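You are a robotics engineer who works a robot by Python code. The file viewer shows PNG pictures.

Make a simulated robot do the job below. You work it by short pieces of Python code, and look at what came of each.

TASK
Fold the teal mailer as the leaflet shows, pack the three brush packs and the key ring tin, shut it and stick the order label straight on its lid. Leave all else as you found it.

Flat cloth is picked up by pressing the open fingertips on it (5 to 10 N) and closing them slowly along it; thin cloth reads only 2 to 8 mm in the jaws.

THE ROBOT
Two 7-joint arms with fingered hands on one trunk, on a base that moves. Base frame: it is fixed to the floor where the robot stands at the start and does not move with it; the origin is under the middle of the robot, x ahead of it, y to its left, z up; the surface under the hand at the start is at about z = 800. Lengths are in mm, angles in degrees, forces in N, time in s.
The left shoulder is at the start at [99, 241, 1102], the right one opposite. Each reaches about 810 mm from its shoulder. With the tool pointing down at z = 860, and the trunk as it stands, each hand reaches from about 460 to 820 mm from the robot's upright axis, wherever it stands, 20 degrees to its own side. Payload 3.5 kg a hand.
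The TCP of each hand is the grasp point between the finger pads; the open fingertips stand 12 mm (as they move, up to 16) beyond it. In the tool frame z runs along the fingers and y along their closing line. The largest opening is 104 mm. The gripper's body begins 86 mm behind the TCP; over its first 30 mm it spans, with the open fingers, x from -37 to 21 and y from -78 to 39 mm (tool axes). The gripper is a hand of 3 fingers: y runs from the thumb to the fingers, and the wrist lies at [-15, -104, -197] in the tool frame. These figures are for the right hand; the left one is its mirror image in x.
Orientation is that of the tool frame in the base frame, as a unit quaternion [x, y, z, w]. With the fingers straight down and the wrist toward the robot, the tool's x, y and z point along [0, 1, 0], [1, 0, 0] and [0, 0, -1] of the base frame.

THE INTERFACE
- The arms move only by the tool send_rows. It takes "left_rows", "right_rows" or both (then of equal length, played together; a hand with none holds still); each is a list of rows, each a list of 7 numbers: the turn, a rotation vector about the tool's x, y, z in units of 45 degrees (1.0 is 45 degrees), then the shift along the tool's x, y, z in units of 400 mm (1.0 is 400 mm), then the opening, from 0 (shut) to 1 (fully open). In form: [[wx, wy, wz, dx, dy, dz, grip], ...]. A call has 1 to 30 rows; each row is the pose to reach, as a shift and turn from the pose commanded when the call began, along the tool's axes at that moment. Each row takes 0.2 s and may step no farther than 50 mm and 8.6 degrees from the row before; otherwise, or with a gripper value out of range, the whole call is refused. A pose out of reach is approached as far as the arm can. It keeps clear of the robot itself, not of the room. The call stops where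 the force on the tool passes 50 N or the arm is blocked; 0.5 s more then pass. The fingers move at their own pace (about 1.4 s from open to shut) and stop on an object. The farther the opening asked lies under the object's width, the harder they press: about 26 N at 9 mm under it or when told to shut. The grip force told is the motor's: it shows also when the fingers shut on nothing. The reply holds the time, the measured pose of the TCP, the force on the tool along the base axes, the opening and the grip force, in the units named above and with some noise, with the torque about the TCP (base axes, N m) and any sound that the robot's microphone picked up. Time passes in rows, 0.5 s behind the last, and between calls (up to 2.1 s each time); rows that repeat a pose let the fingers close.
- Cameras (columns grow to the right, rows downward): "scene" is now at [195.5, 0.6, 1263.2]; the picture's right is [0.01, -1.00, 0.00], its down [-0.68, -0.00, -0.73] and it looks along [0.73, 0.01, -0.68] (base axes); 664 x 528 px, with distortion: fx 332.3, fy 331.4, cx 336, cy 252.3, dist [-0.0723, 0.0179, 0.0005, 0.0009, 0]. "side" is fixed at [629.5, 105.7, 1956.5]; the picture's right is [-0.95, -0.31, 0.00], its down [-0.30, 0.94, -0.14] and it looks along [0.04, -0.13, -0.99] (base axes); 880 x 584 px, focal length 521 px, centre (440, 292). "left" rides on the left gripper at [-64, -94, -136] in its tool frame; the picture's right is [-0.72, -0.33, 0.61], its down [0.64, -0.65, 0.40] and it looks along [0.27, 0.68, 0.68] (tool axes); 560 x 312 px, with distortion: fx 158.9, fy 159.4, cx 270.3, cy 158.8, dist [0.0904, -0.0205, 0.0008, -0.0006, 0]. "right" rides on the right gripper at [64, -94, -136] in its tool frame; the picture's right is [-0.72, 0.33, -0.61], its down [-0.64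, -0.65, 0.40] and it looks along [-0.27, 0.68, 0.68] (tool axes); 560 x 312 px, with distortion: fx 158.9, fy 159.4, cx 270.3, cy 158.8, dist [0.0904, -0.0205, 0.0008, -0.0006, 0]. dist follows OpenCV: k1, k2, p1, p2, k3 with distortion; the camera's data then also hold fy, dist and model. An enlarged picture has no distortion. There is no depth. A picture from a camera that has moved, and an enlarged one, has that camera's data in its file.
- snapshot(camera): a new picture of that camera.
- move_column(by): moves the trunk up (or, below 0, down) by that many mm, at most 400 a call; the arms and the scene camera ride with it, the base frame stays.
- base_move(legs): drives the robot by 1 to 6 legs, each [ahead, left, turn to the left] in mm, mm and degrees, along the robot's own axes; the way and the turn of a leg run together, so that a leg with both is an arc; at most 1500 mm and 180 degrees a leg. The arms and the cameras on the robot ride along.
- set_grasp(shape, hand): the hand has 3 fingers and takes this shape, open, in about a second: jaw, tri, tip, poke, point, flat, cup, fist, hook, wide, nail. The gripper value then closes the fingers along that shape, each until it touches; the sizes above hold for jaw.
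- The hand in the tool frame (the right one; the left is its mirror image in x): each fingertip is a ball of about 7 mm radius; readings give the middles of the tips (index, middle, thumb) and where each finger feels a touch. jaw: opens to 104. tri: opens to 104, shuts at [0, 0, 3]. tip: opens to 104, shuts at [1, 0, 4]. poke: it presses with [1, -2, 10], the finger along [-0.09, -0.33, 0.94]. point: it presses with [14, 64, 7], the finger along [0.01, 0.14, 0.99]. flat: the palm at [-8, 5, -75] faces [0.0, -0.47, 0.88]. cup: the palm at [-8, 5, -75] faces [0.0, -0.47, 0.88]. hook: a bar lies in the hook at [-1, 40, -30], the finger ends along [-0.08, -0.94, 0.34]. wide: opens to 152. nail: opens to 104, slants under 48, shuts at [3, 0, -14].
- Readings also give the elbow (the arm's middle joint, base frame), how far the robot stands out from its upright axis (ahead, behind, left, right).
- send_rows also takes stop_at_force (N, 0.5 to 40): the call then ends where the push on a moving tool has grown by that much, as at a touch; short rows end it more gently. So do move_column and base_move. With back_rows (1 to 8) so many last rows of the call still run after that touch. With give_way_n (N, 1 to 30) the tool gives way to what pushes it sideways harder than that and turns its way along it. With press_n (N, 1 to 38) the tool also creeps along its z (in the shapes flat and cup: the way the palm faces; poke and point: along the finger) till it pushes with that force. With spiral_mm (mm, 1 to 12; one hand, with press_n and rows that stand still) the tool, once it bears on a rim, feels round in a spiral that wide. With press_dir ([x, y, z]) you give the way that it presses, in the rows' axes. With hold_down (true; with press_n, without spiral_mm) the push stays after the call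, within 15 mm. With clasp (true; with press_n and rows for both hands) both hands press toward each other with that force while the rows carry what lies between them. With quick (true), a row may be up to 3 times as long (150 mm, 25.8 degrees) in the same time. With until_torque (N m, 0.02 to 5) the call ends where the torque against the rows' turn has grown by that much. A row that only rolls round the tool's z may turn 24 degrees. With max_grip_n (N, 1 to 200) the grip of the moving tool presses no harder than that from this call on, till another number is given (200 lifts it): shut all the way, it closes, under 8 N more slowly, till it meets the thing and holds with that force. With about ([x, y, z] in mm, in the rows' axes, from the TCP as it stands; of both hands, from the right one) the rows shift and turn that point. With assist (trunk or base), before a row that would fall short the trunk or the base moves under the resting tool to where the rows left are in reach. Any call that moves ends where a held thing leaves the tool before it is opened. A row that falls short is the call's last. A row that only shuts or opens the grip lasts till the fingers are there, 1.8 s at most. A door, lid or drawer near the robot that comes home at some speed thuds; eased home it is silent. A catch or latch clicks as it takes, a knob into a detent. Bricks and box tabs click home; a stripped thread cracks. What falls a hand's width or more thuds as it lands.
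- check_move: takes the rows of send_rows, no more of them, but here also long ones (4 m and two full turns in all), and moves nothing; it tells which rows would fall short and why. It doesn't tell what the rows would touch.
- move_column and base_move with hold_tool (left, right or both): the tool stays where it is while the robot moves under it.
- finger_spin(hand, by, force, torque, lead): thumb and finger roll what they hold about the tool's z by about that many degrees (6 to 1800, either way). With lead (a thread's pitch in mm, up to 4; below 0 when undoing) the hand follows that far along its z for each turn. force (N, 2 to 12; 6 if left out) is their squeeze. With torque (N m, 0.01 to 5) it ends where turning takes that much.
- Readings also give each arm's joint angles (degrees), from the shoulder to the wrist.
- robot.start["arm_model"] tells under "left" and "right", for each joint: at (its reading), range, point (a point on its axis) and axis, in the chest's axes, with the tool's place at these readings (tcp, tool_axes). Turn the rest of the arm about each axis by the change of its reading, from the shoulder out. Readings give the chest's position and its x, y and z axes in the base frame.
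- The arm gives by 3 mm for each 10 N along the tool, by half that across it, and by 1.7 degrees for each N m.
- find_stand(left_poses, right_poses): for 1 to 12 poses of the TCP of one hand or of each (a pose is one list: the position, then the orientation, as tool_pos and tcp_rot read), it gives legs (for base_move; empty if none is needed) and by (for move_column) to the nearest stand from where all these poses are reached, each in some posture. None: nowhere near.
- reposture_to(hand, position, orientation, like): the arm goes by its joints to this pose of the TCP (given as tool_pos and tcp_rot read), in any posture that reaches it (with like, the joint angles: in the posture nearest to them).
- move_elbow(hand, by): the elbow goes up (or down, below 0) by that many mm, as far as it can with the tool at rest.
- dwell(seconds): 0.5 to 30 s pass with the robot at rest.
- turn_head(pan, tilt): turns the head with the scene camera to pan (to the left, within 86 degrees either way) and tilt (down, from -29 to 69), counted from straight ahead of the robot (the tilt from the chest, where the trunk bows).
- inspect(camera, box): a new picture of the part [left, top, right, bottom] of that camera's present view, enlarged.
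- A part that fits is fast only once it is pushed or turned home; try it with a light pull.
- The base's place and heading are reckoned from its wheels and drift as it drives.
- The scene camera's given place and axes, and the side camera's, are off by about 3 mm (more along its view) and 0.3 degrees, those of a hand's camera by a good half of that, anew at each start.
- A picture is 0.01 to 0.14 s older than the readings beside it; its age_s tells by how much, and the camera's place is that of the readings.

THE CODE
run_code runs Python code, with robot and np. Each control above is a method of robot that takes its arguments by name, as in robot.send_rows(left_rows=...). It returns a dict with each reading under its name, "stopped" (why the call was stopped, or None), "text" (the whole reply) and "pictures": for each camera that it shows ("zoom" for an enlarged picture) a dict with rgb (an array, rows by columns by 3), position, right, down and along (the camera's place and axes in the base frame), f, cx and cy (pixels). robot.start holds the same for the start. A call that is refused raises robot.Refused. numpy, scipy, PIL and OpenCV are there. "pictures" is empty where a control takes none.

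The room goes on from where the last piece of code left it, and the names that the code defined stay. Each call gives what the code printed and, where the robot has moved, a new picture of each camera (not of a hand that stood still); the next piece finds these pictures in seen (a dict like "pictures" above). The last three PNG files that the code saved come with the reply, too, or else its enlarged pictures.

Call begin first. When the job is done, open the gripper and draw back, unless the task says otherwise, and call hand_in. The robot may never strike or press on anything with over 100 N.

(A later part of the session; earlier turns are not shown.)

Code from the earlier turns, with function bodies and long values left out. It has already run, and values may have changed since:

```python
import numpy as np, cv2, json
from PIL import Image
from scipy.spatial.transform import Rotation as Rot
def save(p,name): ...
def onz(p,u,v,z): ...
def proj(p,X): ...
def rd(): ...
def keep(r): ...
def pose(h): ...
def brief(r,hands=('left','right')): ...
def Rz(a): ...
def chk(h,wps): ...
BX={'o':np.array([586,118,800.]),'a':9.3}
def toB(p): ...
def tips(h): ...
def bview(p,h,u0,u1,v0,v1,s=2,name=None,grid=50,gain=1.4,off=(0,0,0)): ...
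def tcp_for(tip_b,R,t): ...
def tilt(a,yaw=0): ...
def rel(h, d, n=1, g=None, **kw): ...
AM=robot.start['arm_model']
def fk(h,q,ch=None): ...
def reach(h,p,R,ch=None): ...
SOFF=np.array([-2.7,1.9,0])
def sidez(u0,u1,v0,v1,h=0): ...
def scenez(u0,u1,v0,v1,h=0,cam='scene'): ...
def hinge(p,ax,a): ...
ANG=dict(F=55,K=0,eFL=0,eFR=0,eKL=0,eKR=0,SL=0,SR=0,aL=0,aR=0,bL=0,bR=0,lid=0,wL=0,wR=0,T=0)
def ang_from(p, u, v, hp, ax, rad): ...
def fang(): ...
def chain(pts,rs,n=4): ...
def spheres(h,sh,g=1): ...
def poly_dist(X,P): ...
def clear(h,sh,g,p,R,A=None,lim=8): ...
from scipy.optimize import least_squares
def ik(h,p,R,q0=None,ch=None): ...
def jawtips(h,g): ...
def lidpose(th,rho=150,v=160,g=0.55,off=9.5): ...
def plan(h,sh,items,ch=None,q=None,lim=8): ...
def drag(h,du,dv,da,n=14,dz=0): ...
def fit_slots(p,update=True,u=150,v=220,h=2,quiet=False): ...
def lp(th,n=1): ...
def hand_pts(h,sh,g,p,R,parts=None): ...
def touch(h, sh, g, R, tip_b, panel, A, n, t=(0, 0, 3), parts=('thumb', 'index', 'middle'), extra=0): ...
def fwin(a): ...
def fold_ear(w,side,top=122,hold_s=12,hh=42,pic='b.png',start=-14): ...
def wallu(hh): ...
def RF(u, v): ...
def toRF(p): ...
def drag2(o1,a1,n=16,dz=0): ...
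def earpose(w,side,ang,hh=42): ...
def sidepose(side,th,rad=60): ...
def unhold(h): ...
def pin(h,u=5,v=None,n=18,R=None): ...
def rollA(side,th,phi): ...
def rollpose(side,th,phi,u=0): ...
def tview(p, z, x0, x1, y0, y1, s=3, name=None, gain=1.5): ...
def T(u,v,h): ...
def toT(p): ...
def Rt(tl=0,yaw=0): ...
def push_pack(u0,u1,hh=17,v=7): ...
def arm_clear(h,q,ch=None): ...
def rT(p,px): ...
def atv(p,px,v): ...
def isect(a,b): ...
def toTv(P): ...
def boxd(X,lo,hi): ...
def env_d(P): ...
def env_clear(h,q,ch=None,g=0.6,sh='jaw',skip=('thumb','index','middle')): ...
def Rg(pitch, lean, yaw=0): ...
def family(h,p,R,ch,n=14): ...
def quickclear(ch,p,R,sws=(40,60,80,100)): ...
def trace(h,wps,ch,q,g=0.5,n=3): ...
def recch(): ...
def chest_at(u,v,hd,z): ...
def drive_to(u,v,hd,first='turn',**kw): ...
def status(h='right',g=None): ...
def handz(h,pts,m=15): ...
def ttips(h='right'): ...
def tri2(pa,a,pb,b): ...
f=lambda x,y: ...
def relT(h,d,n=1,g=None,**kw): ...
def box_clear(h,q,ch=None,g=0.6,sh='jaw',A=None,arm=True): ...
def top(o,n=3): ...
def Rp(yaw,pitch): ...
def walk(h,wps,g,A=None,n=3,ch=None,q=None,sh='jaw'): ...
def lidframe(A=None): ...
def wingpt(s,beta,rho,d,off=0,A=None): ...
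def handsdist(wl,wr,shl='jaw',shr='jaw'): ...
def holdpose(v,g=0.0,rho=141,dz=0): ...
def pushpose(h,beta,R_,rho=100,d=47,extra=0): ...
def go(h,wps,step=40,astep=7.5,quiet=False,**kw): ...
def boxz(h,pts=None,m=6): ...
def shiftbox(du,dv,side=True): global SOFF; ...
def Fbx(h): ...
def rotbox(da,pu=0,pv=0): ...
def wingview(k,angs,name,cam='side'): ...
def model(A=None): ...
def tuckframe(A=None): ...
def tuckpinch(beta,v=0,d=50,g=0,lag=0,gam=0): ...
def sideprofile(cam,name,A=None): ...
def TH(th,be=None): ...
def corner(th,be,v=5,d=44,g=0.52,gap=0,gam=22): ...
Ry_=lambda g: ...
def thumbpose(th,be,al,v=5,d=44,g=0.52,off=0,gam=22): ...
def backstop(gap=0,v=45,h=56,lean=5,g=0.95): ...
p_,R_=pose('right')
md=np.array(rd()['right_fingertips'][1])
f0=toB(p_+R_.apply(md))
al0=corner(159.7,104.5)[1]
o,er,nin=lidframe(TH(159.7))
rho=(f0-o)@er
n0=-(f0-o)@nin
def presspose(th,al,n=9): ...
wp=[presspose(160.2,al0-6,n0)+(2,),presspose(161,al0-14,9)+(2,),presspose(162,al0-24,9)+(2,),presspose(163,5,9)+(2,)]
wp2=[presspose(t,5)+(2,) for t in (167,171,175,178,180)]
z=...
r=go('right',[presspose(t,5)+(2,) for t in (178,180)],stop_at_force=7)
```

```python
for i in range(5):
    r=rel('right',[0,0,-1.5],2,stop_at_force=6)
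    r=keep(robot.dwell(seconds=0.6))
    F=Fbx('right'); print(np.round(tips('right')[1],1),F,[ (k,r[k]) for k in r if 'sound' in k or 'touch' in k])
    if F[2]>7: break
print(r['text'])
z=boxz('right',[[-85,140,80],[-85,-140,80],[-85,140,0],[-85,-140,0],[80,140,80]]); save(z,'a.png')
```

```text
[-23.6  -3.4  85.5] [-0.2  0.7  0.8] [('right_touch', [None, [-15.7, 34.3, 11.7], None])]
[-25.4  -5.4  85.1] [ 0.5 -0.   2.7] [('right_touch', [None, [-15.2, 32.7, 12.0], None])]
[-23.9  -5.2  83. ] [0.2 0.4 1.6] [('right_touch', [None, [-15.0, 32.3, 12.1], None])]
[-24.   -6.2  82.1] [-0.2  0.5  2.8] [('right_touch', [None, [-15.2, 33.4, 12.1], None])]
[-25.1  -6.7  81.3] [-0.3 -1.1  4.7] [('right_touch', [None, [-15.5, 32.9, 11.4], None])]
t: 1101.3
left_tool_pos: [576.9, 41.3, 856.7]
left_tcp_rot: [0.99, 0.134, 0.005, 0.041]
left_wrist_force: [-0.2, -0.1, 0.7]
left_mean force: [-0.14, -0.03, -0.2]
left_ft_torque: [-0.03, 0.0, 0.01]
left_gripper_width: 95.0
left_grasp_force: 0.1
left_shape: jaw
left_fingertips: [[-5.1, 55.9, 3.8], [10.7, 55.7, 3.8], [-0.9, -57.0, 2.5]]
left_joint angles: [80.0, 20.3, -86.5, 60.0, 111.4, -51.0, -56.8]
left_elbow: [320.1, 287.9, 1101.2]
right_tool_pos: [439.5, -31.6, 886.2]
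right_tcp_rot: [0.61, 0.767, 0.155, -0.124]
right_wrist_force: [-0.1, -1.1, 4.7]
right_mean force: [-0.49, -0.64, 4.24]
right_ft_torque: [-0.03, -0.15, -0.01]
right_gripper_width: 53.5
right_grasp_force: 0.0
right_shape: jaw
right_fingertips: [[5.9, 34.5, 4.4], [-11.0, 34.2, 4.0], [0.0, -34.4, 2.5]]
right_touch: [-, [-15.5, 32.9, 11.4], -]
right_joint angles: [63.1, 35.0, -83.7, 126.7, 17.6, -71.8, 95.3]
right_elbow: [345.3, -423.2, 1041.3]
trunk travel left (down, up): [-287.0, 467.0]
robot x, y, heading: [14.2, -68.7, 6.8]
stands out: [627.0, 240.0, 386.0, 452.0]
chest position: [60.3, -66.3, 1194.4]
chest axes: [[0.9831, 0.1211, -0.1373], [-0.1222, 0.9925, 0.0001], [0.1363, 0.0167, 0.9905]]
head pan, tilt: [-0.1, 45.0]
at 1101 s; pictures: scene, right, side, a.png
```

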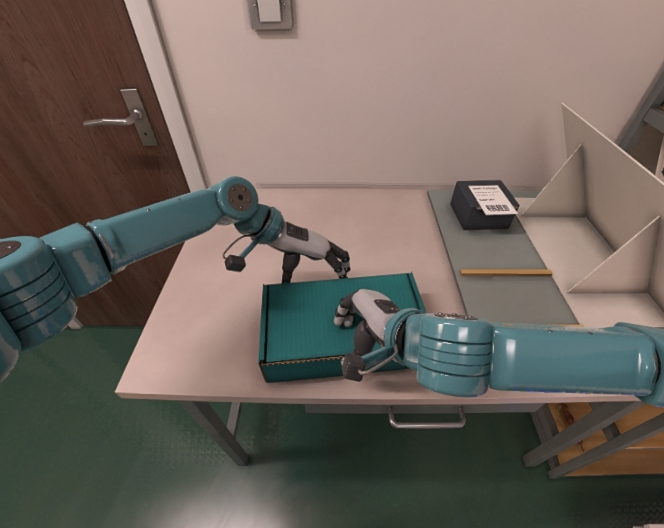

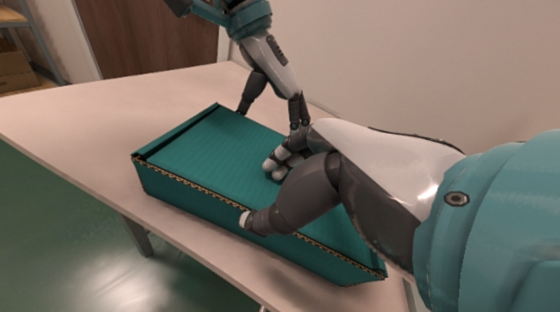

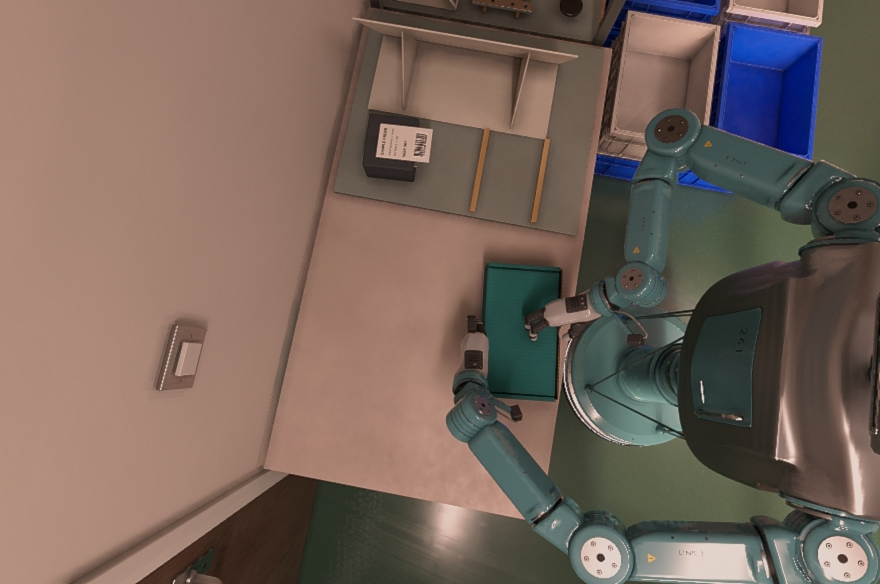

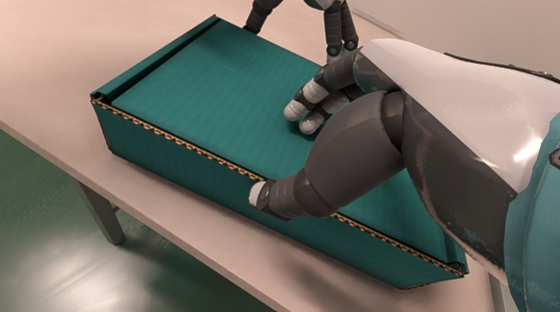

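```python
r=keep(robot.dwell(seconds=20)); print(Fbx('right'), r['right_mean force'])
for i in range(6):
    r=rel('right',[0,0,3],2)
    r=keep(robot.dwell(seconds=0.6))
    print(np.round(tips('right')[1],1),r['right_mean force'],r.get('right_touch'))
z=boxz('right',[[-85,140,80],[-85,-140,80],[-85,140,0],[-85,-140,0],[80,140,80]]); save(z,'a.png')
```

```text
[-1.4  0.   4.6] [-1.04, -0.38, 4.58]
[-23.9  -6.2  81.8] [0.16, -0.07, -0.02] None
[-24.4  -6.6  84.7] [-0.28, 0.19, 0.18] None
[-23.9  -6.   89.1] [0.67, 0.44, 0.14] None
[-23.2  -4.2  90.9] [0.27, -0.35, -0.14] None
[-25.2  -5.2  94.8] [-0.44, -0.13, 0.07] None
[-24.1  -5.6  96.8] [0.61, -0.18, -0.32] None
at 1129 s; pictures: scene, right, side, a.png
```

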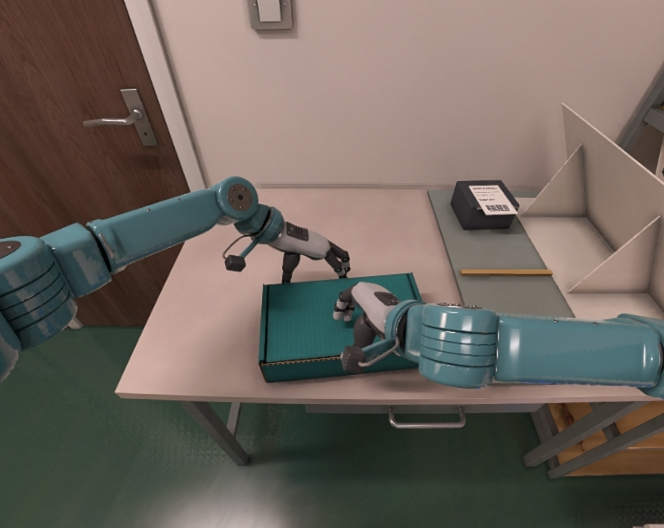

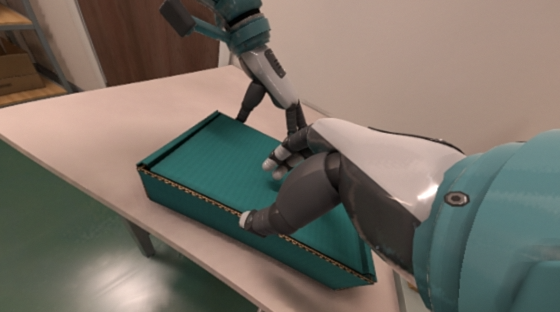

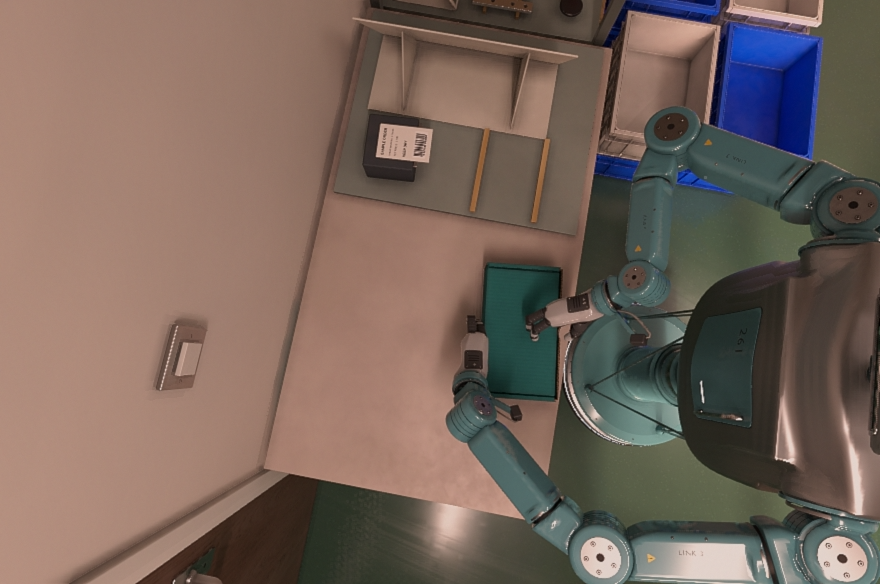

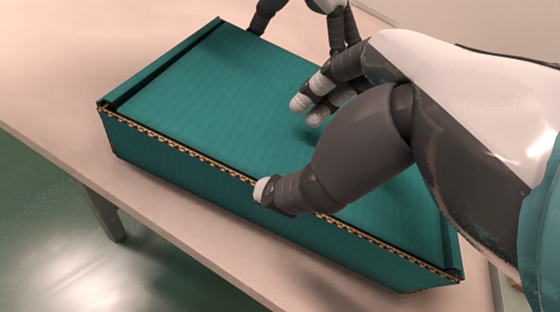

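```python
r=rel('right',[0,0,60],3); brief(r,('right',))
r=rel('left',[15,0,0],2); brief(r,('left',))
print(tips('left'))
p,R=pose('left')
wp=[(p+Rz(BX['a']).apply([5,60,60]),R,0.95),(p+Rz(BX['a']).apply([-20,230,140]),R,0.95)]
for w in wp: print(reach('left',w[0],w[1]))
print(chk('left',wp))
```

```text
t=1130.3 stop=None
 right p=[441.6 -28.1 963.8] F=[ 0.5 -0.2 -0.3] w=53.8 gf=0.0 y=[0.97, 0.22, 0.09] z=[-0.01, 0.39, -0.92] j=[72, 34, -77, 132, 31, -80, 94]
  right joints allow a turn about the tool's z of: [90.0, -60.0]
t=1131.3 stop=None
 left p=[592.4  43.  855. ] F=[-0.4 -0.2  0.2] w=95.0 gf=0.1 y=[0.26, -0.96, 0.08] z=[0.02, -0.08, -1.0] j=[80, 17, -85, 53, 113, -54, -61]
  left joints allow a turn about the tool's z of: [20.0, -20.0]
[[103.2 -13.9  55.9]
 [118.9 -12.9  55.9]
 [101.8  98.8  47.7]]
524.8578854742751
499.95223726798946
every row is in reach
left fingertips at the last pose, as now bent (base frame): [[533.0, 209.0, 999.0], [550.0, 213.0, 998.0], [509.0, 319.0, 990.0]]
{'stopped': None, 'text': 'every row is in reach\nleft fingertips at the last pose, as now bent (base frame): [[533.0, 209.0, 999.0], [550.0, 213.0, 998.0], [509.0, 319.0, 990.0]]', 'every row is in reach': '', 'left fingertips at the last pose, as now bent (base frame)': [[533.0, 209.0, 999.0], [550.0, 213.0, 998.0], [509.0, 319.0, 990.0]], 'pictures': {}}
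at 1131 s; pictures: scene, right, left, side
```

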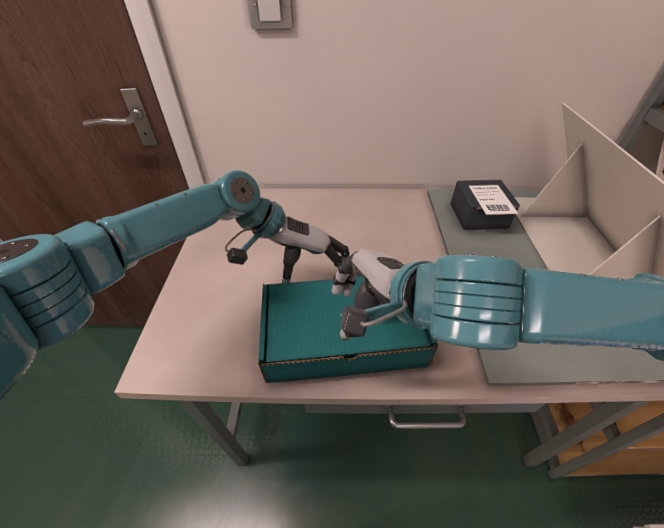

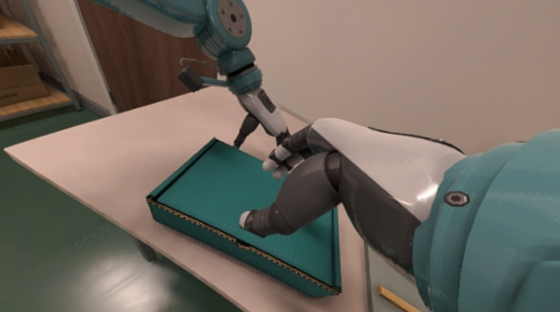

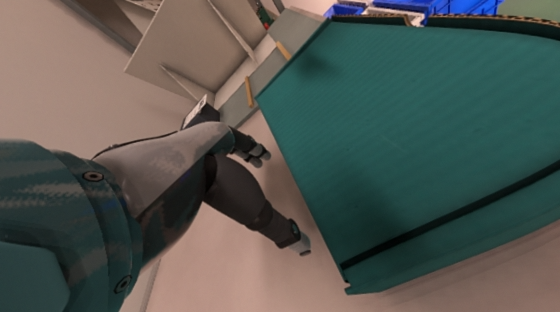

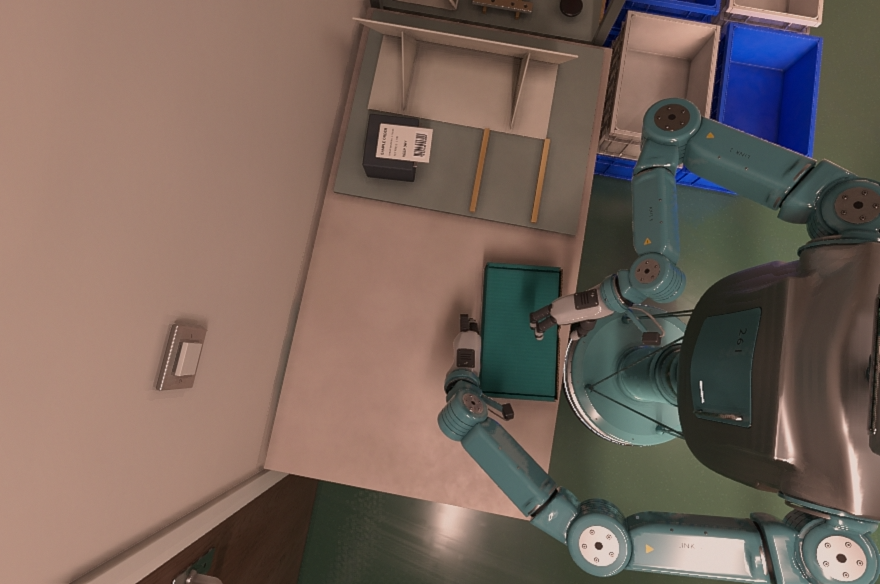

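```python
r=go('left',wp)
sd=robot.start['pictures']['side']
c=proj(sd,[T(u,v,hh) for u in (260,470) for v in (-130,70) for hh in (0,80)])
lo=c.min(0);hi=c.max(0); print(lo,hi)
zs=dict(robot.inspect(camera='side',box=[int(lo[0]),int(lo[1]),int(hi[0]),int(hi[1])])['pictures']['zoom']); zs['position']=np.array(zs['position'])-SOFF
save(zs,'a.png')
sc=robot.snapshot(camera='scene')['pictures']['scene']
c=proj(sc,[T(u,v,hh) for u in (260,470) for v in (-130,70) for hh in (0,90)])
lo=c.min(0);hi=c.max(0); print(lo,hi)
zc=robot.inspect(camera='scene',box=[int(lo[0]),int(lo[1]),int(hi[0]),int(hi[1])])['pictures']['zoom']; save(zc,'b.png')
print(zs['rgb'].shape,zc['rgb'].shape)
```

```text
t=1133.4 stop=None
 left p=[521.8 266.1 997.4] F=[ 0.7 -0.7  0.1] w=95.0 gf=0.1 y=[0.26, -0.96, 0.08] z=[0.02, -0.08, -1.0] j=[89, 52, -77, 73, 120, -75, -65]
  left joints allow a turn about the tool's z of: [60.0, -240.0]
[334.1 108.7] [447.3 222.6]
[411.8 169.6] [522.7 249.2]
(584, 880, 3) (524, 664, 3)
at 1133 s; pictures: scene, left, side, a.png, b.png
```

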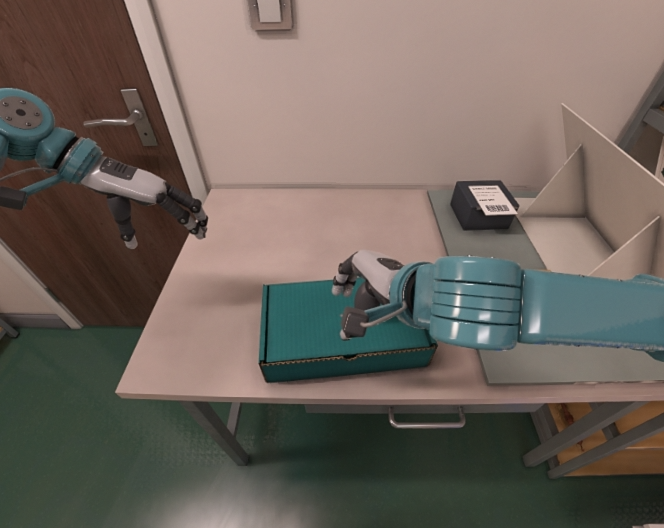

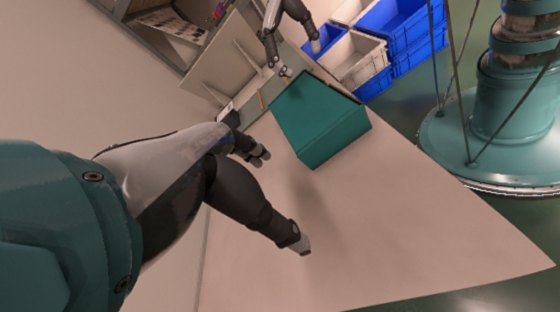

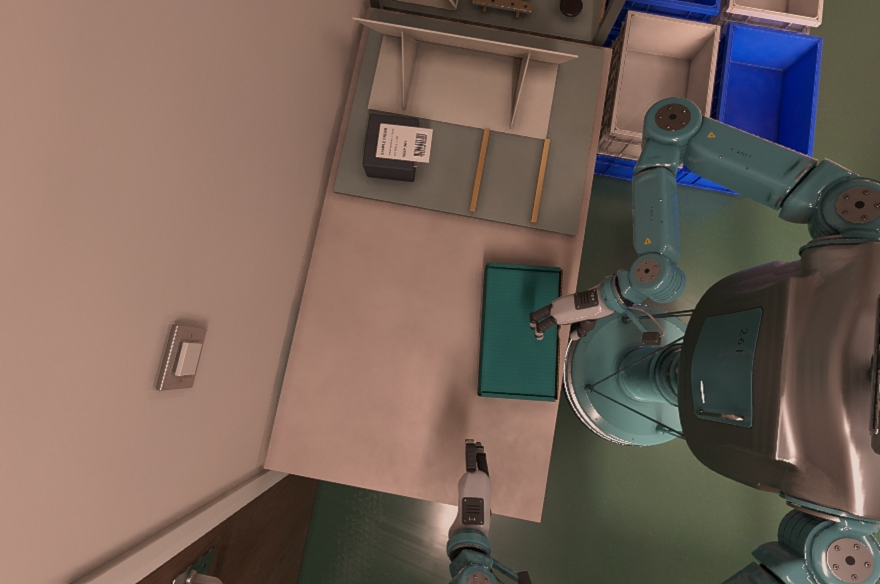

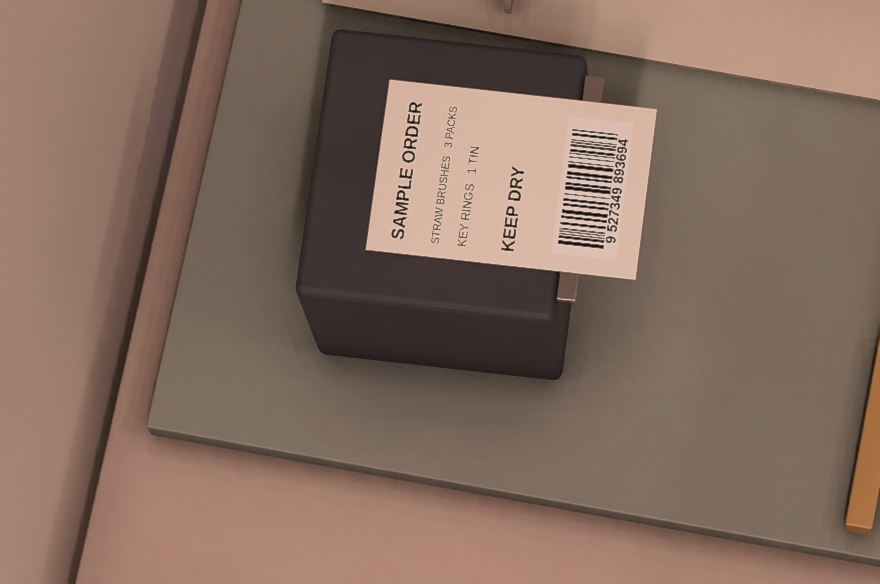

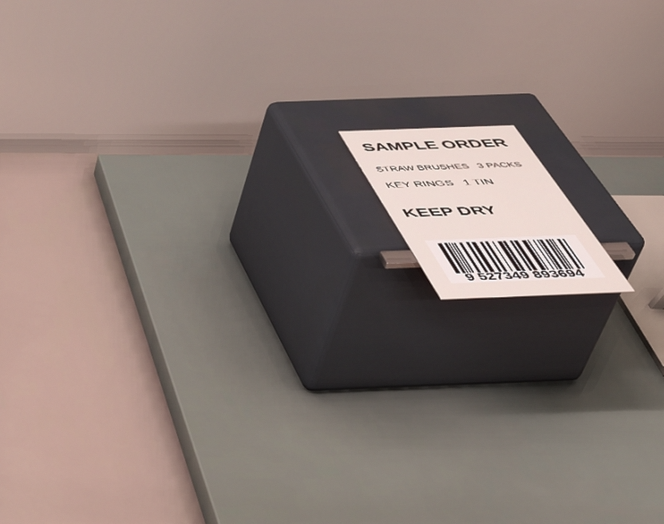

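```python
S=dict(FL=(365.5,250),FR=(389,80),NL=(635.5,279.5),NR=(657,109),barL=(576,300),boxbl=(562,378))
C=dict(FL=(339,131),FR=(515,125),NL=(442,299),NR=(635,291),barL=(386,265),boxbl=(308,388))
LB={}
for k in S:
    x=tri2(zs,S[k],zc,C[k]); print(k,x); 
    LB[k]=toT(x[0] if isinstance(x,tuple) else x); print('   ',np.round(LB[k],1))
```

```text
FL (array([401.5, -42.4,  83.3]), 13.6)
    [ -65.4  267.9 -716.7]
FR (array([ 406.7, -119.8,   82.6]), 14.9)
    [ -70.   190.5 -717.4]
NL (array([286.9, -50.3,  82.4]), 12.3)
    [-180.1  274.4 -717.6]
NR (array([ 291.8, -127.2,   82.2]), 13.0)
    [-184.9  197.5 -717.8]
barL (array([310.3, -36.6,  81.2]), 11.1)
    [-155.2  285.1 -718.8]
boxbl (array([318.1, -27.2,   9.3]), 11.4)
    [-146.3  293.4 -790.7]
at 1133 s; pictures: none, as the robot has not moved
```

```python
def RU(ph,yaw=0): return Rt(-90+ph,180+yaw)
rng=np.random.default_rng(0)
def multi(h,p,R,ch,n=25):
    rg=np.array(AM[h]['range']); sols=[]
    for i in range(n):
        q0=rg[:,0]+np.ptp(rg,axis=1)*rng.uniform(0.1,0.9,7)
        q,e=ik(h,p,R,q0,ch)
        if e<2:
            q,e=ik(h,p,R,q,ch)
            mar=np.min(np.minimum(q-rg[:,0],rg[:,1]-q)); sols.append((mar,q))
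    sols.sort(key=lambda s:-s[0]); return sols
for (bu,bv) in ((-380,120),(-360,0)):
  ch=chest_at(bu,bv,0,1200)
  p=T(296,-89,82); R=RU(0,3)
  print('base',bu,bv,'reach',reach('right',p,R,ch))
  for mar,q in multi('right',p,R,ch)[:8]:
    o,el=env_clear('right',q,ch,0.2); print(round(mar),np.round(q).astype(int).tolist(),np.round(el),top(o))
print(rd()['right_joint angles'])
```

```text
base -380 120 reach 462.5133610570066
57 [62, 36, -77, 87, 12, -50, -110] [ -97. -275.  250.] [('fa/board', 12), ('palm/table', 39), ('cam/board', 68)]
57 [63, 36, -79, 87, 12, -49, -108] [ -94. -276.  256.] [('fa/board', 9), ('palm/table', 39), ('cam/board', 68)]
57 [65, 37, -82, 87, 13, -49, -107] [ -91. -276.  260.] [('fa/board', 7), ('palm/table', 39), ('cam/board', 68)]
57 [68, 37, -86, 87, 13, -49, -104] [ -87. -277.  269.] [('fa/board', 3), ('palm/table', 39), ('cam/board', 68)]
57 [68, 37, -86, 87, 13, -49, -103] [ -86. -277.  270.] [('fa/board', 3), ('palm/table', 39), ('cam/board', 68)]
57 [69, 37, -88, 87, 13, -48, -102] [ -84. -278.  274.] [('fa/board', 1), ('palm/table', 39), ('cam/board', 68)]
50 [52, 33, -61, 87, 10, -52, -122] [-116. -262.  215.] [('fa/board', 30), ('palm/table', 39), ('cam/board', 68)]
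49 [76, 37, -98, 87, 14, -47, -94] [ -72. -277.  297.] [('fa/board', -7), ('palm/table', 39), ('ua/board', 64)]
base -360 0 reach 469.90381982261067
44 [71, 21, -92, 84, 11, -61, -95] [ -32. -320.  263.] [('fa/board', -33), ('palm/table', 39), ('ua/board', 47)]
42 [58, 19, -73, 84, 4, -63, -109] [ -60. -313.  215.] [('fa/board', -10), ('palm/table', 39), ('ua/board', 48)]
39 [51, 16, -62, 84, 0, -63, -118] [ -79. -301.  190.] [('fa/board', 8), ('palm/table', 39), ('ua/board', 56)]
5 [93, 14, -125, 84, -159, 54, 112] [   4. -288.  354.] [('fa/board', -37), ('palm/table', 39), ('ua/board', 51)]
5 [92, 14, -125, 84, -159, 54, 112] [   4. -288.  354.] [('fa/board', -37), ('palm/table', 39), ('ua/board', 51)]
5 [92, 14, -125, 84, -159, 54, 112] [   4. -288.  354.] [('fa/board', -37), ('palm/table', 39), ('ua/board', 51)]
5 [92, 14, -125, 84, -159, 54, 112] [   4. -288.  354.] [('fa/board', -37), ('palm/table', 39), ('ua/board', 51)]
5 [92, 14, -125, 84, -159, 54, 112] [   4. -288.  354.] [('fa/board', -37), ('palm/table', 39), ('ua/board', 51)]
[71.8, 33.9, -77.4, 131.6, 30.6, -79.9, 93.9]
at 1133 s; pictures: none, as the robot has not moved
```

```python
print(ANG)
ACL=TH(181,90)
qs=np.array(rd()['right_joint angles'])
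pT=T(150,130,210); qT,e=ik('right',pT,RU(10,5),[62,36,-77,100,12,-50,-110]); print(np.round(qT),e)
path=[]
for t in np.linspace(0,1,16):
    q=qs+(qT-qs)*t; p,Rm,pts,_=fk('right',q)
    o=box_clear('right',q,None,0.3,'jaw',ACL); o.update(env_clear('right',q,None,0.3,skip=())[0])
    print(np.round(toT(p)),np.round(q).astype(int).tolist(),'d%.0f'%reach('right',p,Rot.from_matrix(Rm)),top(o))
    path.append((p,Rot.from_matrix(Rm),0.3))
```

```text
{'F': 87.4, 'K': 89.7, 'eFL': 90, 'eFR': 90, 'eKL': 90, 'eKR': 90, 'SL': 89, 'SR': 89, 'aL': 90, 'aR': 90, 'bL': 91, 'bR': 91, 'lid': 33.5, 'wL': 89.5, 'wR': 88.5, 'T': 96}
[  83.   40.  -81.  112.   40.  -77. -110.] 0.014038626291318138
[-22. 277. 164.] [72, 34, -77, 132, 31, -80, 94] d292 [('middle/lid', 73), ('thumb/T', 75), ('thumb/lid', 75)]
[-14. 263. 157.] [73, 34, -78, 130, 31, -80, 80] d297 [('thumb/lid', 67), ('thumb/T', 67), ('thumb/F', 69)]
[ -5. 249. 153.] [73, 35, -78, 129, 32, -80, 67] d303 [('thumb/lid', 62), ('thumb/T', 63), ('thumb/F', 65)]
[  5. 234. 150.] [74, 35, -78, 128, 32, -79, 53] d308 [('thumb/lid', 59), ('thumb/T', 62), ('index/lid', 63)]
[ 16. 219. 149.] [75, 35, -78, 126, 33, -79, 39] d314 [('thumb/lid', 60), ('index/lid', 60), ('middle/lid', 65)]
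[ 28. 204. 150.] [76, 36, -79, 125, 34, -79, 26] d319 [('index/lid', 58), ('thumb/lid', 62), ('middle/lid', 66)]
[ 41. 190. 153.] [76, 36, -79, 124, 34, -79, 12] d325 [('index/lid', 58), ('thumb/lid', 67), ('middle/lid', 67)]
[ 54. 177. 157.] [77, 37, -79, 123, 35, -79, -1] d330 [('index/lid', 60), ('middle/lid', 70), ('index/wR', 73)]
[ 68. 166. 163.] [78, 37, -79, 121, 35, -78, -15] d335 [('index/lid', 62), ('index/wR', 69), ('middle/lid', 73)]
[ 81. 156. 170.] [79, 37, -80, 120, 36, -78, -29] d340 [('index/lid', 66), ('index/wR', 68), ('index/SR', 74)]
[ 95. 148. 177.] [79, 38, -80, 119, 37, -78, -42] d346 [('index/lid', 71), ('index/wR', 71), ('index/K', 75)]
[107. 142. 184.] [80, 38, -80, 117, 37, -78, -56] d351 [('index/lid', 76), ('index/wR', 76), ('index/K', 77)]
[120. 137. 192.] [81, 39, -80, 116, 38, -78, -70] d356 [('index/K', 82), ('index/lid', 83), ('index/wR', 83)]
[131. 133. 199.] [82, 39, -81, 115, 38, -77, -83] d361 [('middle/lid', 84), ('middle/wR', 84), ('middle/K', 86)]
[141. 131. 205.] [83, 39, -81, 114, 39, -77, -97] d366 [('middle/lid', 86), ('middle/wR', 86), ('middle/K', 87)]
[150. 130. 210.] [83, 40, -81, 112, 40, -77, -110] d371 [('middle/K', 89), ('middle/lid', 89), ('middle/wR', 89)]
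at 1133 s; pictures: none, as the robot has not moved
```

```python
for i in (1,6,11):
    r=go('right',path[i:i+5],step=30,astep=7)
status()
```

```text
t=1136.1 stop=None
 right p=[501.8 -94.7 949.5] F=[ 0.6 -0.4  0.6] w=31.7 gf=0.0 y=[0.51, 0.86, 0.0] z=[0.39, -0.23, -0.89] j=[91, 36, -94, 125, 37, -72, 37]
  right joints allow a turn about the tool's z of: [60.0, -210.0]
t=1138.5 stop=None
 right p=[ 571.7 -142.6  977.8] F=[ 0.3  0.4 -0.3] w=31.7 gf=0.0 y=[-0.06, 0.77, -0.63] z=[0.86, -0.29, -0.43] j=[107, 36, -112, 119, 42, -63, -22]
  right joints allow a turn about the tool's z of: [220.0, -170.0]
t=1141.0 stop=None
 right p=[ 634.  -152.  1008.2] F=[-0.9  0.  -0.6] w=31.7 gf=0.2 y=[-0.17, -0.04, -0.99] z=[0.96, 0.21, -0.17] j=[118, 33, -125, 112, 48, -54, -86]
  right joints allow a turn about the tool's z of: [180.0, -130.0]
TCP [151.5 130.  208.2] el [-134.  -96.  472.] j [118, 33, -125, 112, 48, -54, -86] F [-0.9  0.1 -0.6] [('middle/table', 157), ('index/table', 169), ('palm/table', 182), ('thumb/table', 214)]
at 1141 s; pictures: scene, right, side
```

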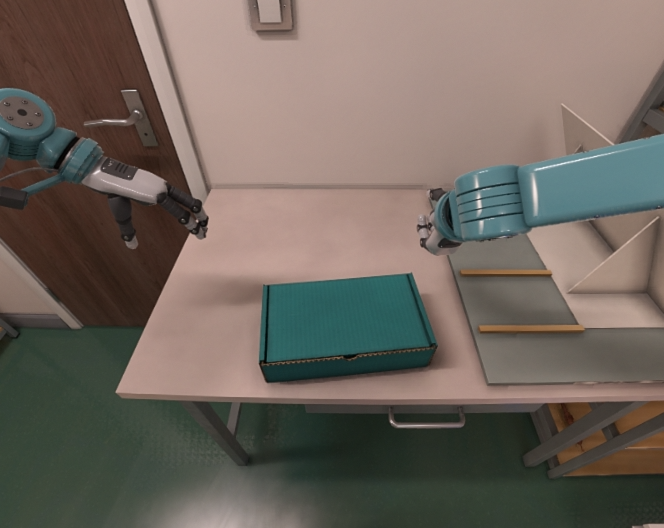

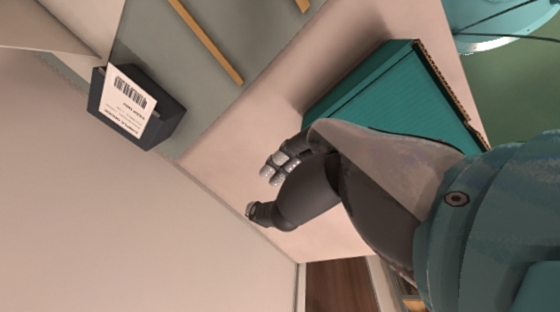

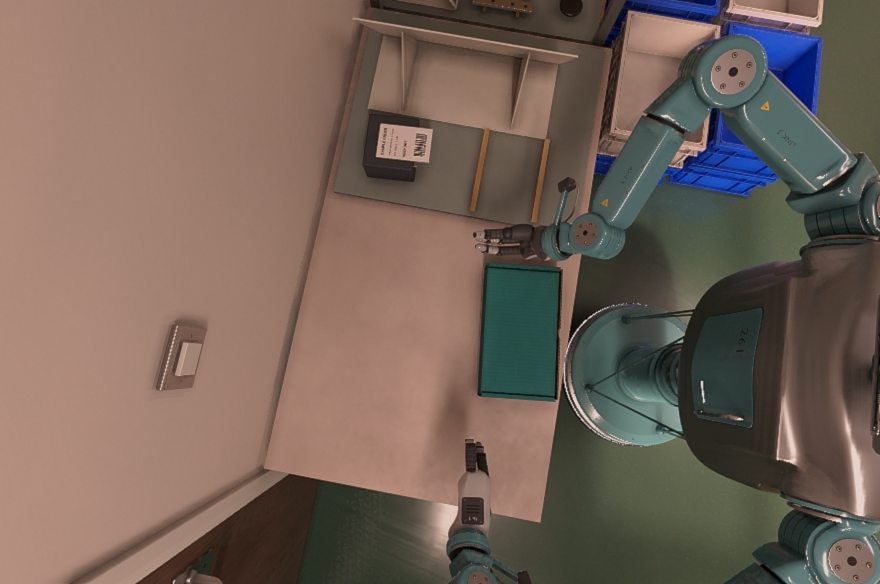

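```python
z=sidez(-110,110,-170,170,80); ia=bview(z,78,-100,100,-160,160,s=3,name='a.png')
zc2=scenez(-110,110,-170,170,80) if scenez.__code__.co_argcount>=4 else None
ib=bview(zc2,78,-100,100,-160,160,s=3,name='b.png')
zr=handz('right',[T(u,v,hh) for u in (280,440) for v in (-150,-20) for hh in (10,85)],5); save(zr,'c.png')
w=walk('right',[(T(230,-60,130),RU(0,3),0.3),(T(260,-89,82),RU(0,3),0.3),(T(296,-89,82),RU(0,3),0.3)],0.3,ACL)
```

```text
[178.  67. 182.] d392 e0 [93, 47, -101, 107, 37, -58, -105] [('middle/SR', 90), ('middle/K', 92), ('middle/lid', 98)]
[204.   3. 156.] d421 e0 [84, 52, -94, 99, 32, -47, -112] [('cam/board', 118), ('palm/table', 118), ('fa/board', 128)]
[230. -60. 130.] d462 e0 [80, 54, -94, 87, 30, -33, -115] [('cam/board', 69), ('palm/table', 87), ('fa/board', 89)]
[240. -70. 114.] d479 e0 [79, 52, -95, 81, 30, -29, -115] [('cam/board', 68), ('palm/table', 71), ('fa/board', 82)]
[250. -79.  98.] d496 e0 [78, 50, -96, 75, 31, -25, -116] [('palm/table', 55), ('cam/board', 68), ('fa/board', 78)]
[260. -89.  82.] d514 e0 [78, 47, -98, 68, 33, -20, -117] [('palm/table', 39), ('cam/board', 68), ('fa/board', 75)]
[272. -89.  82.] d524 e0 [79, 44, -101, 63, 37, -18, -119] [('palm/table', 39), ('cam/board', 68), ('fa/board', 73)]
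[284. -89.  82.] d535 e0 [81, 42, -104, 58, 42, -15, -122] [('palm/table', 39), ('cam/board', 68), ('fa/board', 72)]
[296. -89.  82.] d546 e0 [83, 38, -108, 53, 50, -13, -127] [('palm/table', 39), ('cam/board', 68), ('fa/board', 73)]
at 1141 s; pictures: a.png, b.png, c.png
```

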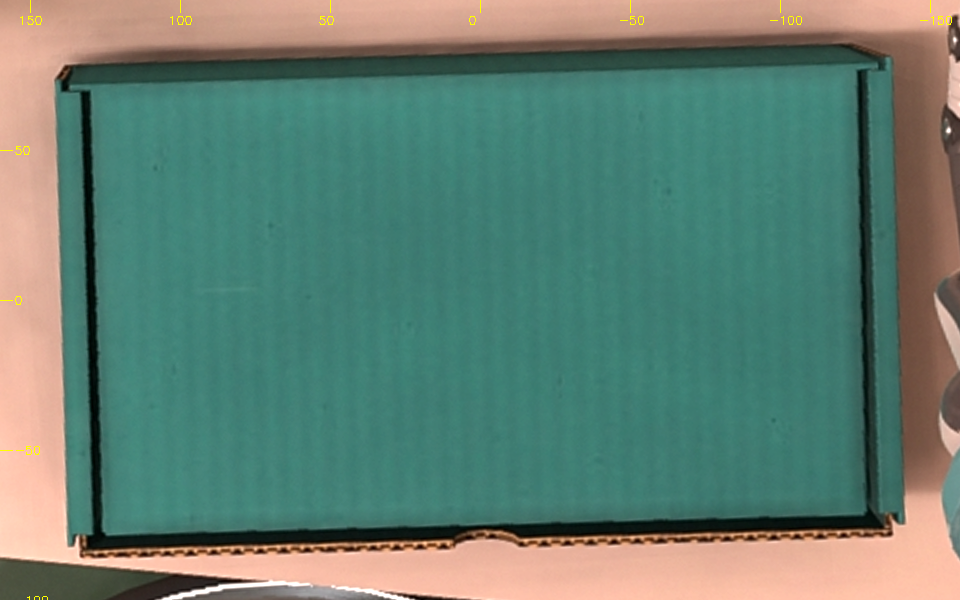

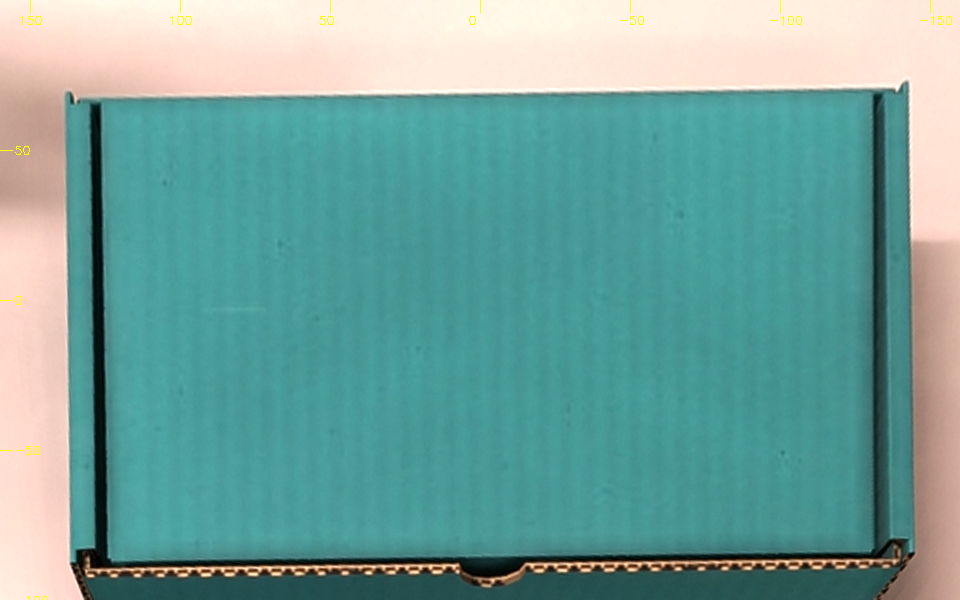

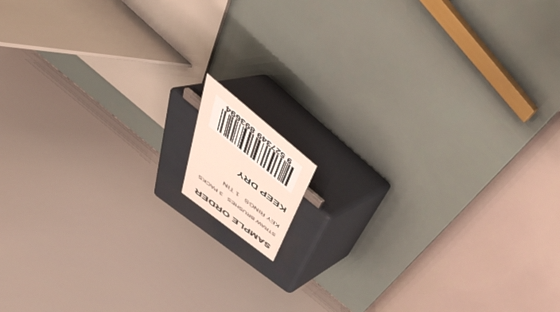

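```python
Hh=dict(NR=(208,73),NL=(317,166),FL=(274,261),FR=(182,190))
for k in Hh: print(k,tri2(zr,Hh[k],zc,C[k]))
def quad(p,guess,thr=None,name=None):
    # refine a bright quadrilateral's corners by fitting its four edges
    g=cv2.cvtColor(np.ascontiguousarray(p['rgb']),cv2.COLOR_RGB2GRAY).astype(np.float32)
    from scipy.ndimage import map_coordinates
    G=np.array(guess,float); lines=[]
    for i in range(4):
        a,b=G[i],G[(i+1)%4]; d=(b-a)/np.linalg.norm(b-a); n=np.array([-d[1],d[0]])
        if n@(G.mean(0)-a)<0: n=-n
        P=[]
        for t in np.linspace(0.08,0.92,40):
            s=np.arange(-5,5.01,0.25); X=a+(b-a)*t+s[:,None]*n
            v=map_coordinates(g,[X[:,1],X[:,0]],order=1,mode='nearest'); dv=np.convolve(np.gradient(v),np.ones(5)/5,'same'); j=np.argmax(dv)
            if dv[j]>1.0: P.append(X[j])
        P=np.array(P,np.float32); l=cv2.fitLine(P,cv2.DIST_HUBER,0.5,0.01,0.01).ravel(); lines.append(l)
    out=[]
    for i in range(4):
        l1,l2=lines[i-1],lines[i]; t=np.linalg.solve(np.array([l1[:2],-l2[:2]]).T,l2[2:]-l1[2:]); out.append(l1[2:]+l1[:2]*t[0])
    return np.array(out,float)
KS=['NR','NL','FL','FR']
qr=quad(zr,[Hh[k] for k in KS]); qc=quad(zc,[C[k] for k in KS]); qsd=quad(zs,[S[k] for k in KS])
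print(np.round(qr,1),np.round(qc,1))
X=np.array([tri2(zr,a,zc,b)[0] for a,b in zip(qr,qc)]); print(X,[tri2(zr,a,zc,b)[1] for a,b in zip(qr,qc)])
for nm,pp,qq in (('hand',zr,qr),('scene',zc,qc),('side',zs,qsd)):
    Y=np.array([toT(onz(pp,*a,882)) for a in qq]); d=(Y[2]+Y[3]-Y[0]-Y[1])/2
    print(nm,np.round(Y[:,:2],1).tolist(),'L %.1f W %.1f ang %.1f'%(np.linalg.norm(d),np.linalg.norm(Y[0]-Y[1]),np.degrees(np.arctan2(d[1],d[0]))))
```

```text
NR (array([ 290.4, -129.5,   85.1]), 6.4)
NL (array([269.9, -44.1,  99.6]), 5.6)
FL (array([367.7, -32.9, 108. ]), 1.9)
FR (array([342.6, -89.9, 126.6]), 0.8)
[[206.6  72.2]
 [316.7 165.6]
 [272.6 261.2]
 [180.9 192. ]] [[635.  291.3]
 [440.6 299. ]
 [337.7 130.8]
 [513.3 124.8]]
[[ 294.9 -133.    81.3]
 [ 272.4  -45.3   97.3]
 [ 372.6  -34.6  105.2]
 [ 342.5  -89.   127.5]] [5.9, 5.1, 2.6, 2.0]
hand [[295.3, -129.8], [291.1, -51.2], [410.1, -44.8], [413.8, -123.4]] L 118.9 W 78.6 ang 3.1
scene [[292.8, -135.2], [288.3, -57.1], [405.2, -50.6], [409.4, -128.6]] L 116.9 W 78.2 ang 3.2
side [[293.9, -120.7], [288.6, -44.0], [403.2, -36.1], [408.6, -112.7]] L 115.0 W 76.8 ang 4.0
at 1141 s; pictures: none, as the robot has not moved
```

```python
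LP0=np.array([T(293,-129,85),T(289,-51,85),T(404,-45,85),T(408,-123,85)])
views=[(zr,qr)]
def labview(LP=None,name=None):
    LP=LP0 if LP is None else LP
    z=handz('right',LP,14); g=proj(z,LP)
    if name:
        im=np.ascontiguousarray(z['rgb']).copy()
        for a in g: cv2.circle(im,(int(a[0]),int(a[1])),3,(255,0,0),1)
        Image.fromarray(im).save(name)
    return z,g
go('right',[(T(230,-40,150),RU(5,3),0.3)])
robot.dwell(seconds=0.6); z1,g1=labview(name='a.png')
go('right',[(T(245,-89,90),RU(0,3),0.3)])
robot.dwell(seconds=0.6); z2,g2=labview(name='b.png'); status()
print(np.round(g1),np.round(g2))
```

```text
t=1143.2 stop=None
 right p=[ 733.9 -308.9  950.9] F=[-0.6 -1.1  0.2] w=31.7 gf=0.1 y=[-0.09, -0.01, -1.0] z=[0.98, 0.18, -0.09] j=[106, 48, -125, 89, 42, -31, -104]
  right joints allow a turn about the tool's z of: [350.0, -150.0]
t=1145.1 stop=None
 right p=[ 755.3 -360.5  887.8] F=[0.8 0.  0.6] w=31.7 gf=0.0 y=[0.0, -0.0, -1.0] z=[0.98, 0.18, 0.0] j=[89, 49, -116, 75, 21, -19, -95]
  right joints allow a turn about the tool's z of: [90.0, -130.0]
TCP [245.7 -92.   87.8] el [-175. -165.  344.] j [89, 49, -116, 75, 21, -19, -95] F [ 0.8 -0.1  0.6] [('middle/table', 30), ('index/table', 40), ('palm/table', 46), ('cam/board', 61)]
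[[250.  53.]
 [396. 174.]
 [284. 263.]
 [164. 176.]] [[242.  62.]
 [435. 210.]
 [280. 254.]
 [130. 152.]]
at 1146 s; pictures: scene, right, side, a.png, b.png
```

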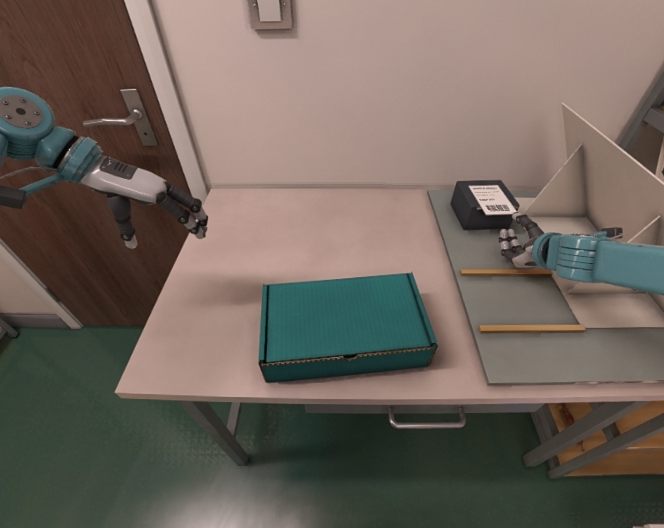

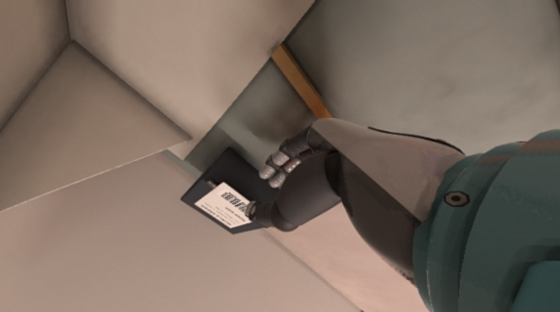

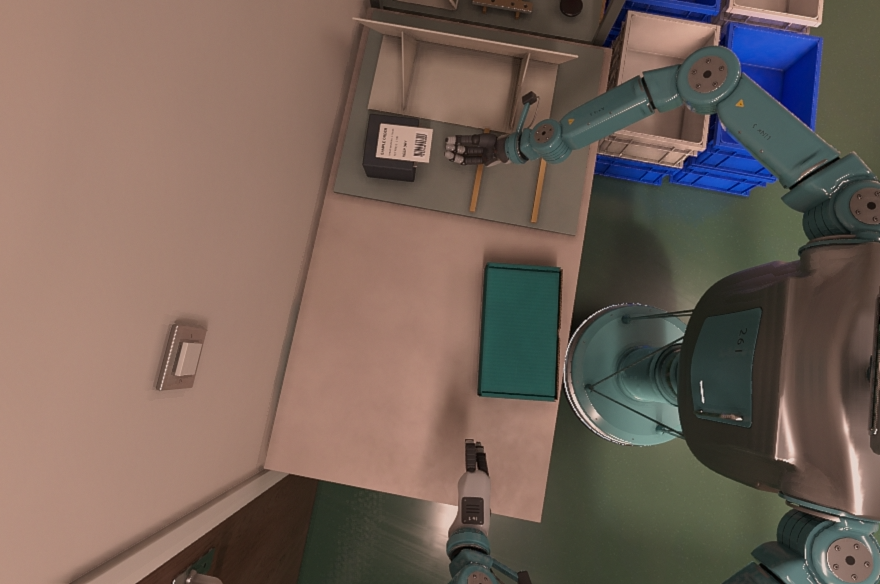

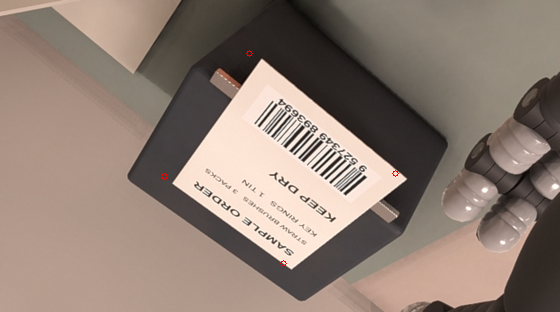

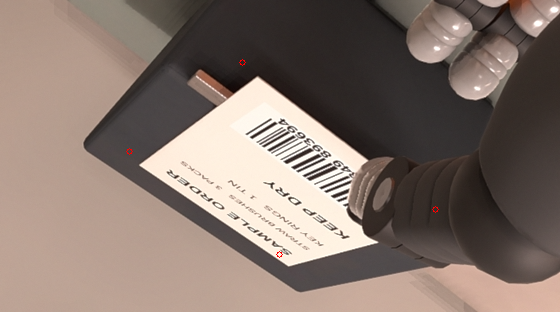

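```python
q1=quad(z1,[(261,59),(406,178),(293,268),(172,183)])
q2=np.array([(257,76),(np.nan,np.nan),(288,266),(138,165)],float)
def labpts(x):
    u,v,h,a,L,W=x; d=np.array([np.cos(np.radians(a)),np.sin(np.radians(a))]); n=np.array([-d[1],d[0]])
    c=np.array([u,v]); return np.array([T(*(c-n*W/2),h),T(*(c+n*W/2),h),T(*(c+n*W/2+d*L),h),T(*(c-n*W/2+d*L),h)])
def res(x,V,fix=None):
    if fix is not None: x=np.r_[x,fix]
    P=labpts(x); out=[]
    for z,q in V:
        e=(proj(z,P)-q)/z['f']*200; out.append(e[~np.isnan(e)])
    return np.concatenate(out)
V=[(zr,qr),(z1,q1),(z2,q2)]
s=least_squares(res,[291,-90,85,3,115,77],args=(V,)); print(np.round(s.x,1),np.round(s.fun,1))
for vv in V:
    s=least_squares(res,[291,-90,85,3],args=([vv],(115,76.7))); print(np.round(s.x,1),np.round(np.abs(s.fun).max(),1))
s=least_squares(res,[291,-90,85,3],args=([(zc,qc)],(115,76.7))); print('scene',np.round(s.x,1),np.round(np.abs(s.fun).max(),1))
print(ttips('right'))
print(proj(z2,[T(*t) for t in ttips('right')]))
```

```text
[285.  -86.   89.    3.1 115.6  76.6] [ 0.3 -0.5  0.5 -0.3  0.4 -0.2  0.2 -0.1 -0.3  0.2 -0.4  0.2 -0.3  0.  -0.2  0.1 -0.   0.3 -0.1  0.   0.  -0. ]
[286.3 -86.3  88.9   3.1] 0.2
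[284.1 -85.9  89.3   3.2] 0.1
[284.  -86.3  89.4   3.1] 0.2
scene [280.2 -89.4  90.1   3.2] 0.0
[[250.8 -97.5  64.9]
 [248.9 -80.6  66. ]
 [248.6 -91.8 111.7]]
[[431.7  37.3]
 [474.9  75.1]
 [384.8 188.7]]
at 1146 s; pictures: none, as the robot has not moved
```

```python
for px in ((220,68),(211,80),(399,212)): print(np.round(toT(onz(z1,*px,888)),1))
def mpose(h,n=5):
    P=[];Q=[]
    for i in range(n):
        r=keep(robot.dwell(seconds=0.5)); P.append(r[h+'_tool_pos']); Q.append(r[h+'_tcp_rot'])
    return np.mean(P,0),Rot.from_quat(Q).mean()
LBL=np.array([284.3,-86.1,89.2,3.1,115.6,76.6])
tgt=T(284.3+7.5,-86.1+0.4,89.2); RL=RU(0,3.1)
go('right',[(T(268,-87,89.2),RL,0.3)],step=15)
p,R=mpose('right'); print(np.round(toT(p),1),np.round((R*RL.inv()).as_rotvec(degrees=True),2))
```

```text
[ 308.6 -133.8   88. ]
[ 318.3 -133.7   88. ]
[303.2 -35.8  88. ]
t=1146.4 stop=None
 right p=[ 773.8 -351.9  890.9] F=[0.  0.7 0.1] w=31.7 gf=0.1 y=[0.0, 0.0, -1.0] z=[0.98, 0.18, 0.0] j=[90, 45, -118, 68, 25, -16, -96]
  right joints allow a turn about the tool's z of: [70.0, -120.0]
[266.7 -84.3  90.3] [ 0.4 -0.1 -0.1]
at 1149 s; pictures: scene, right, side
```

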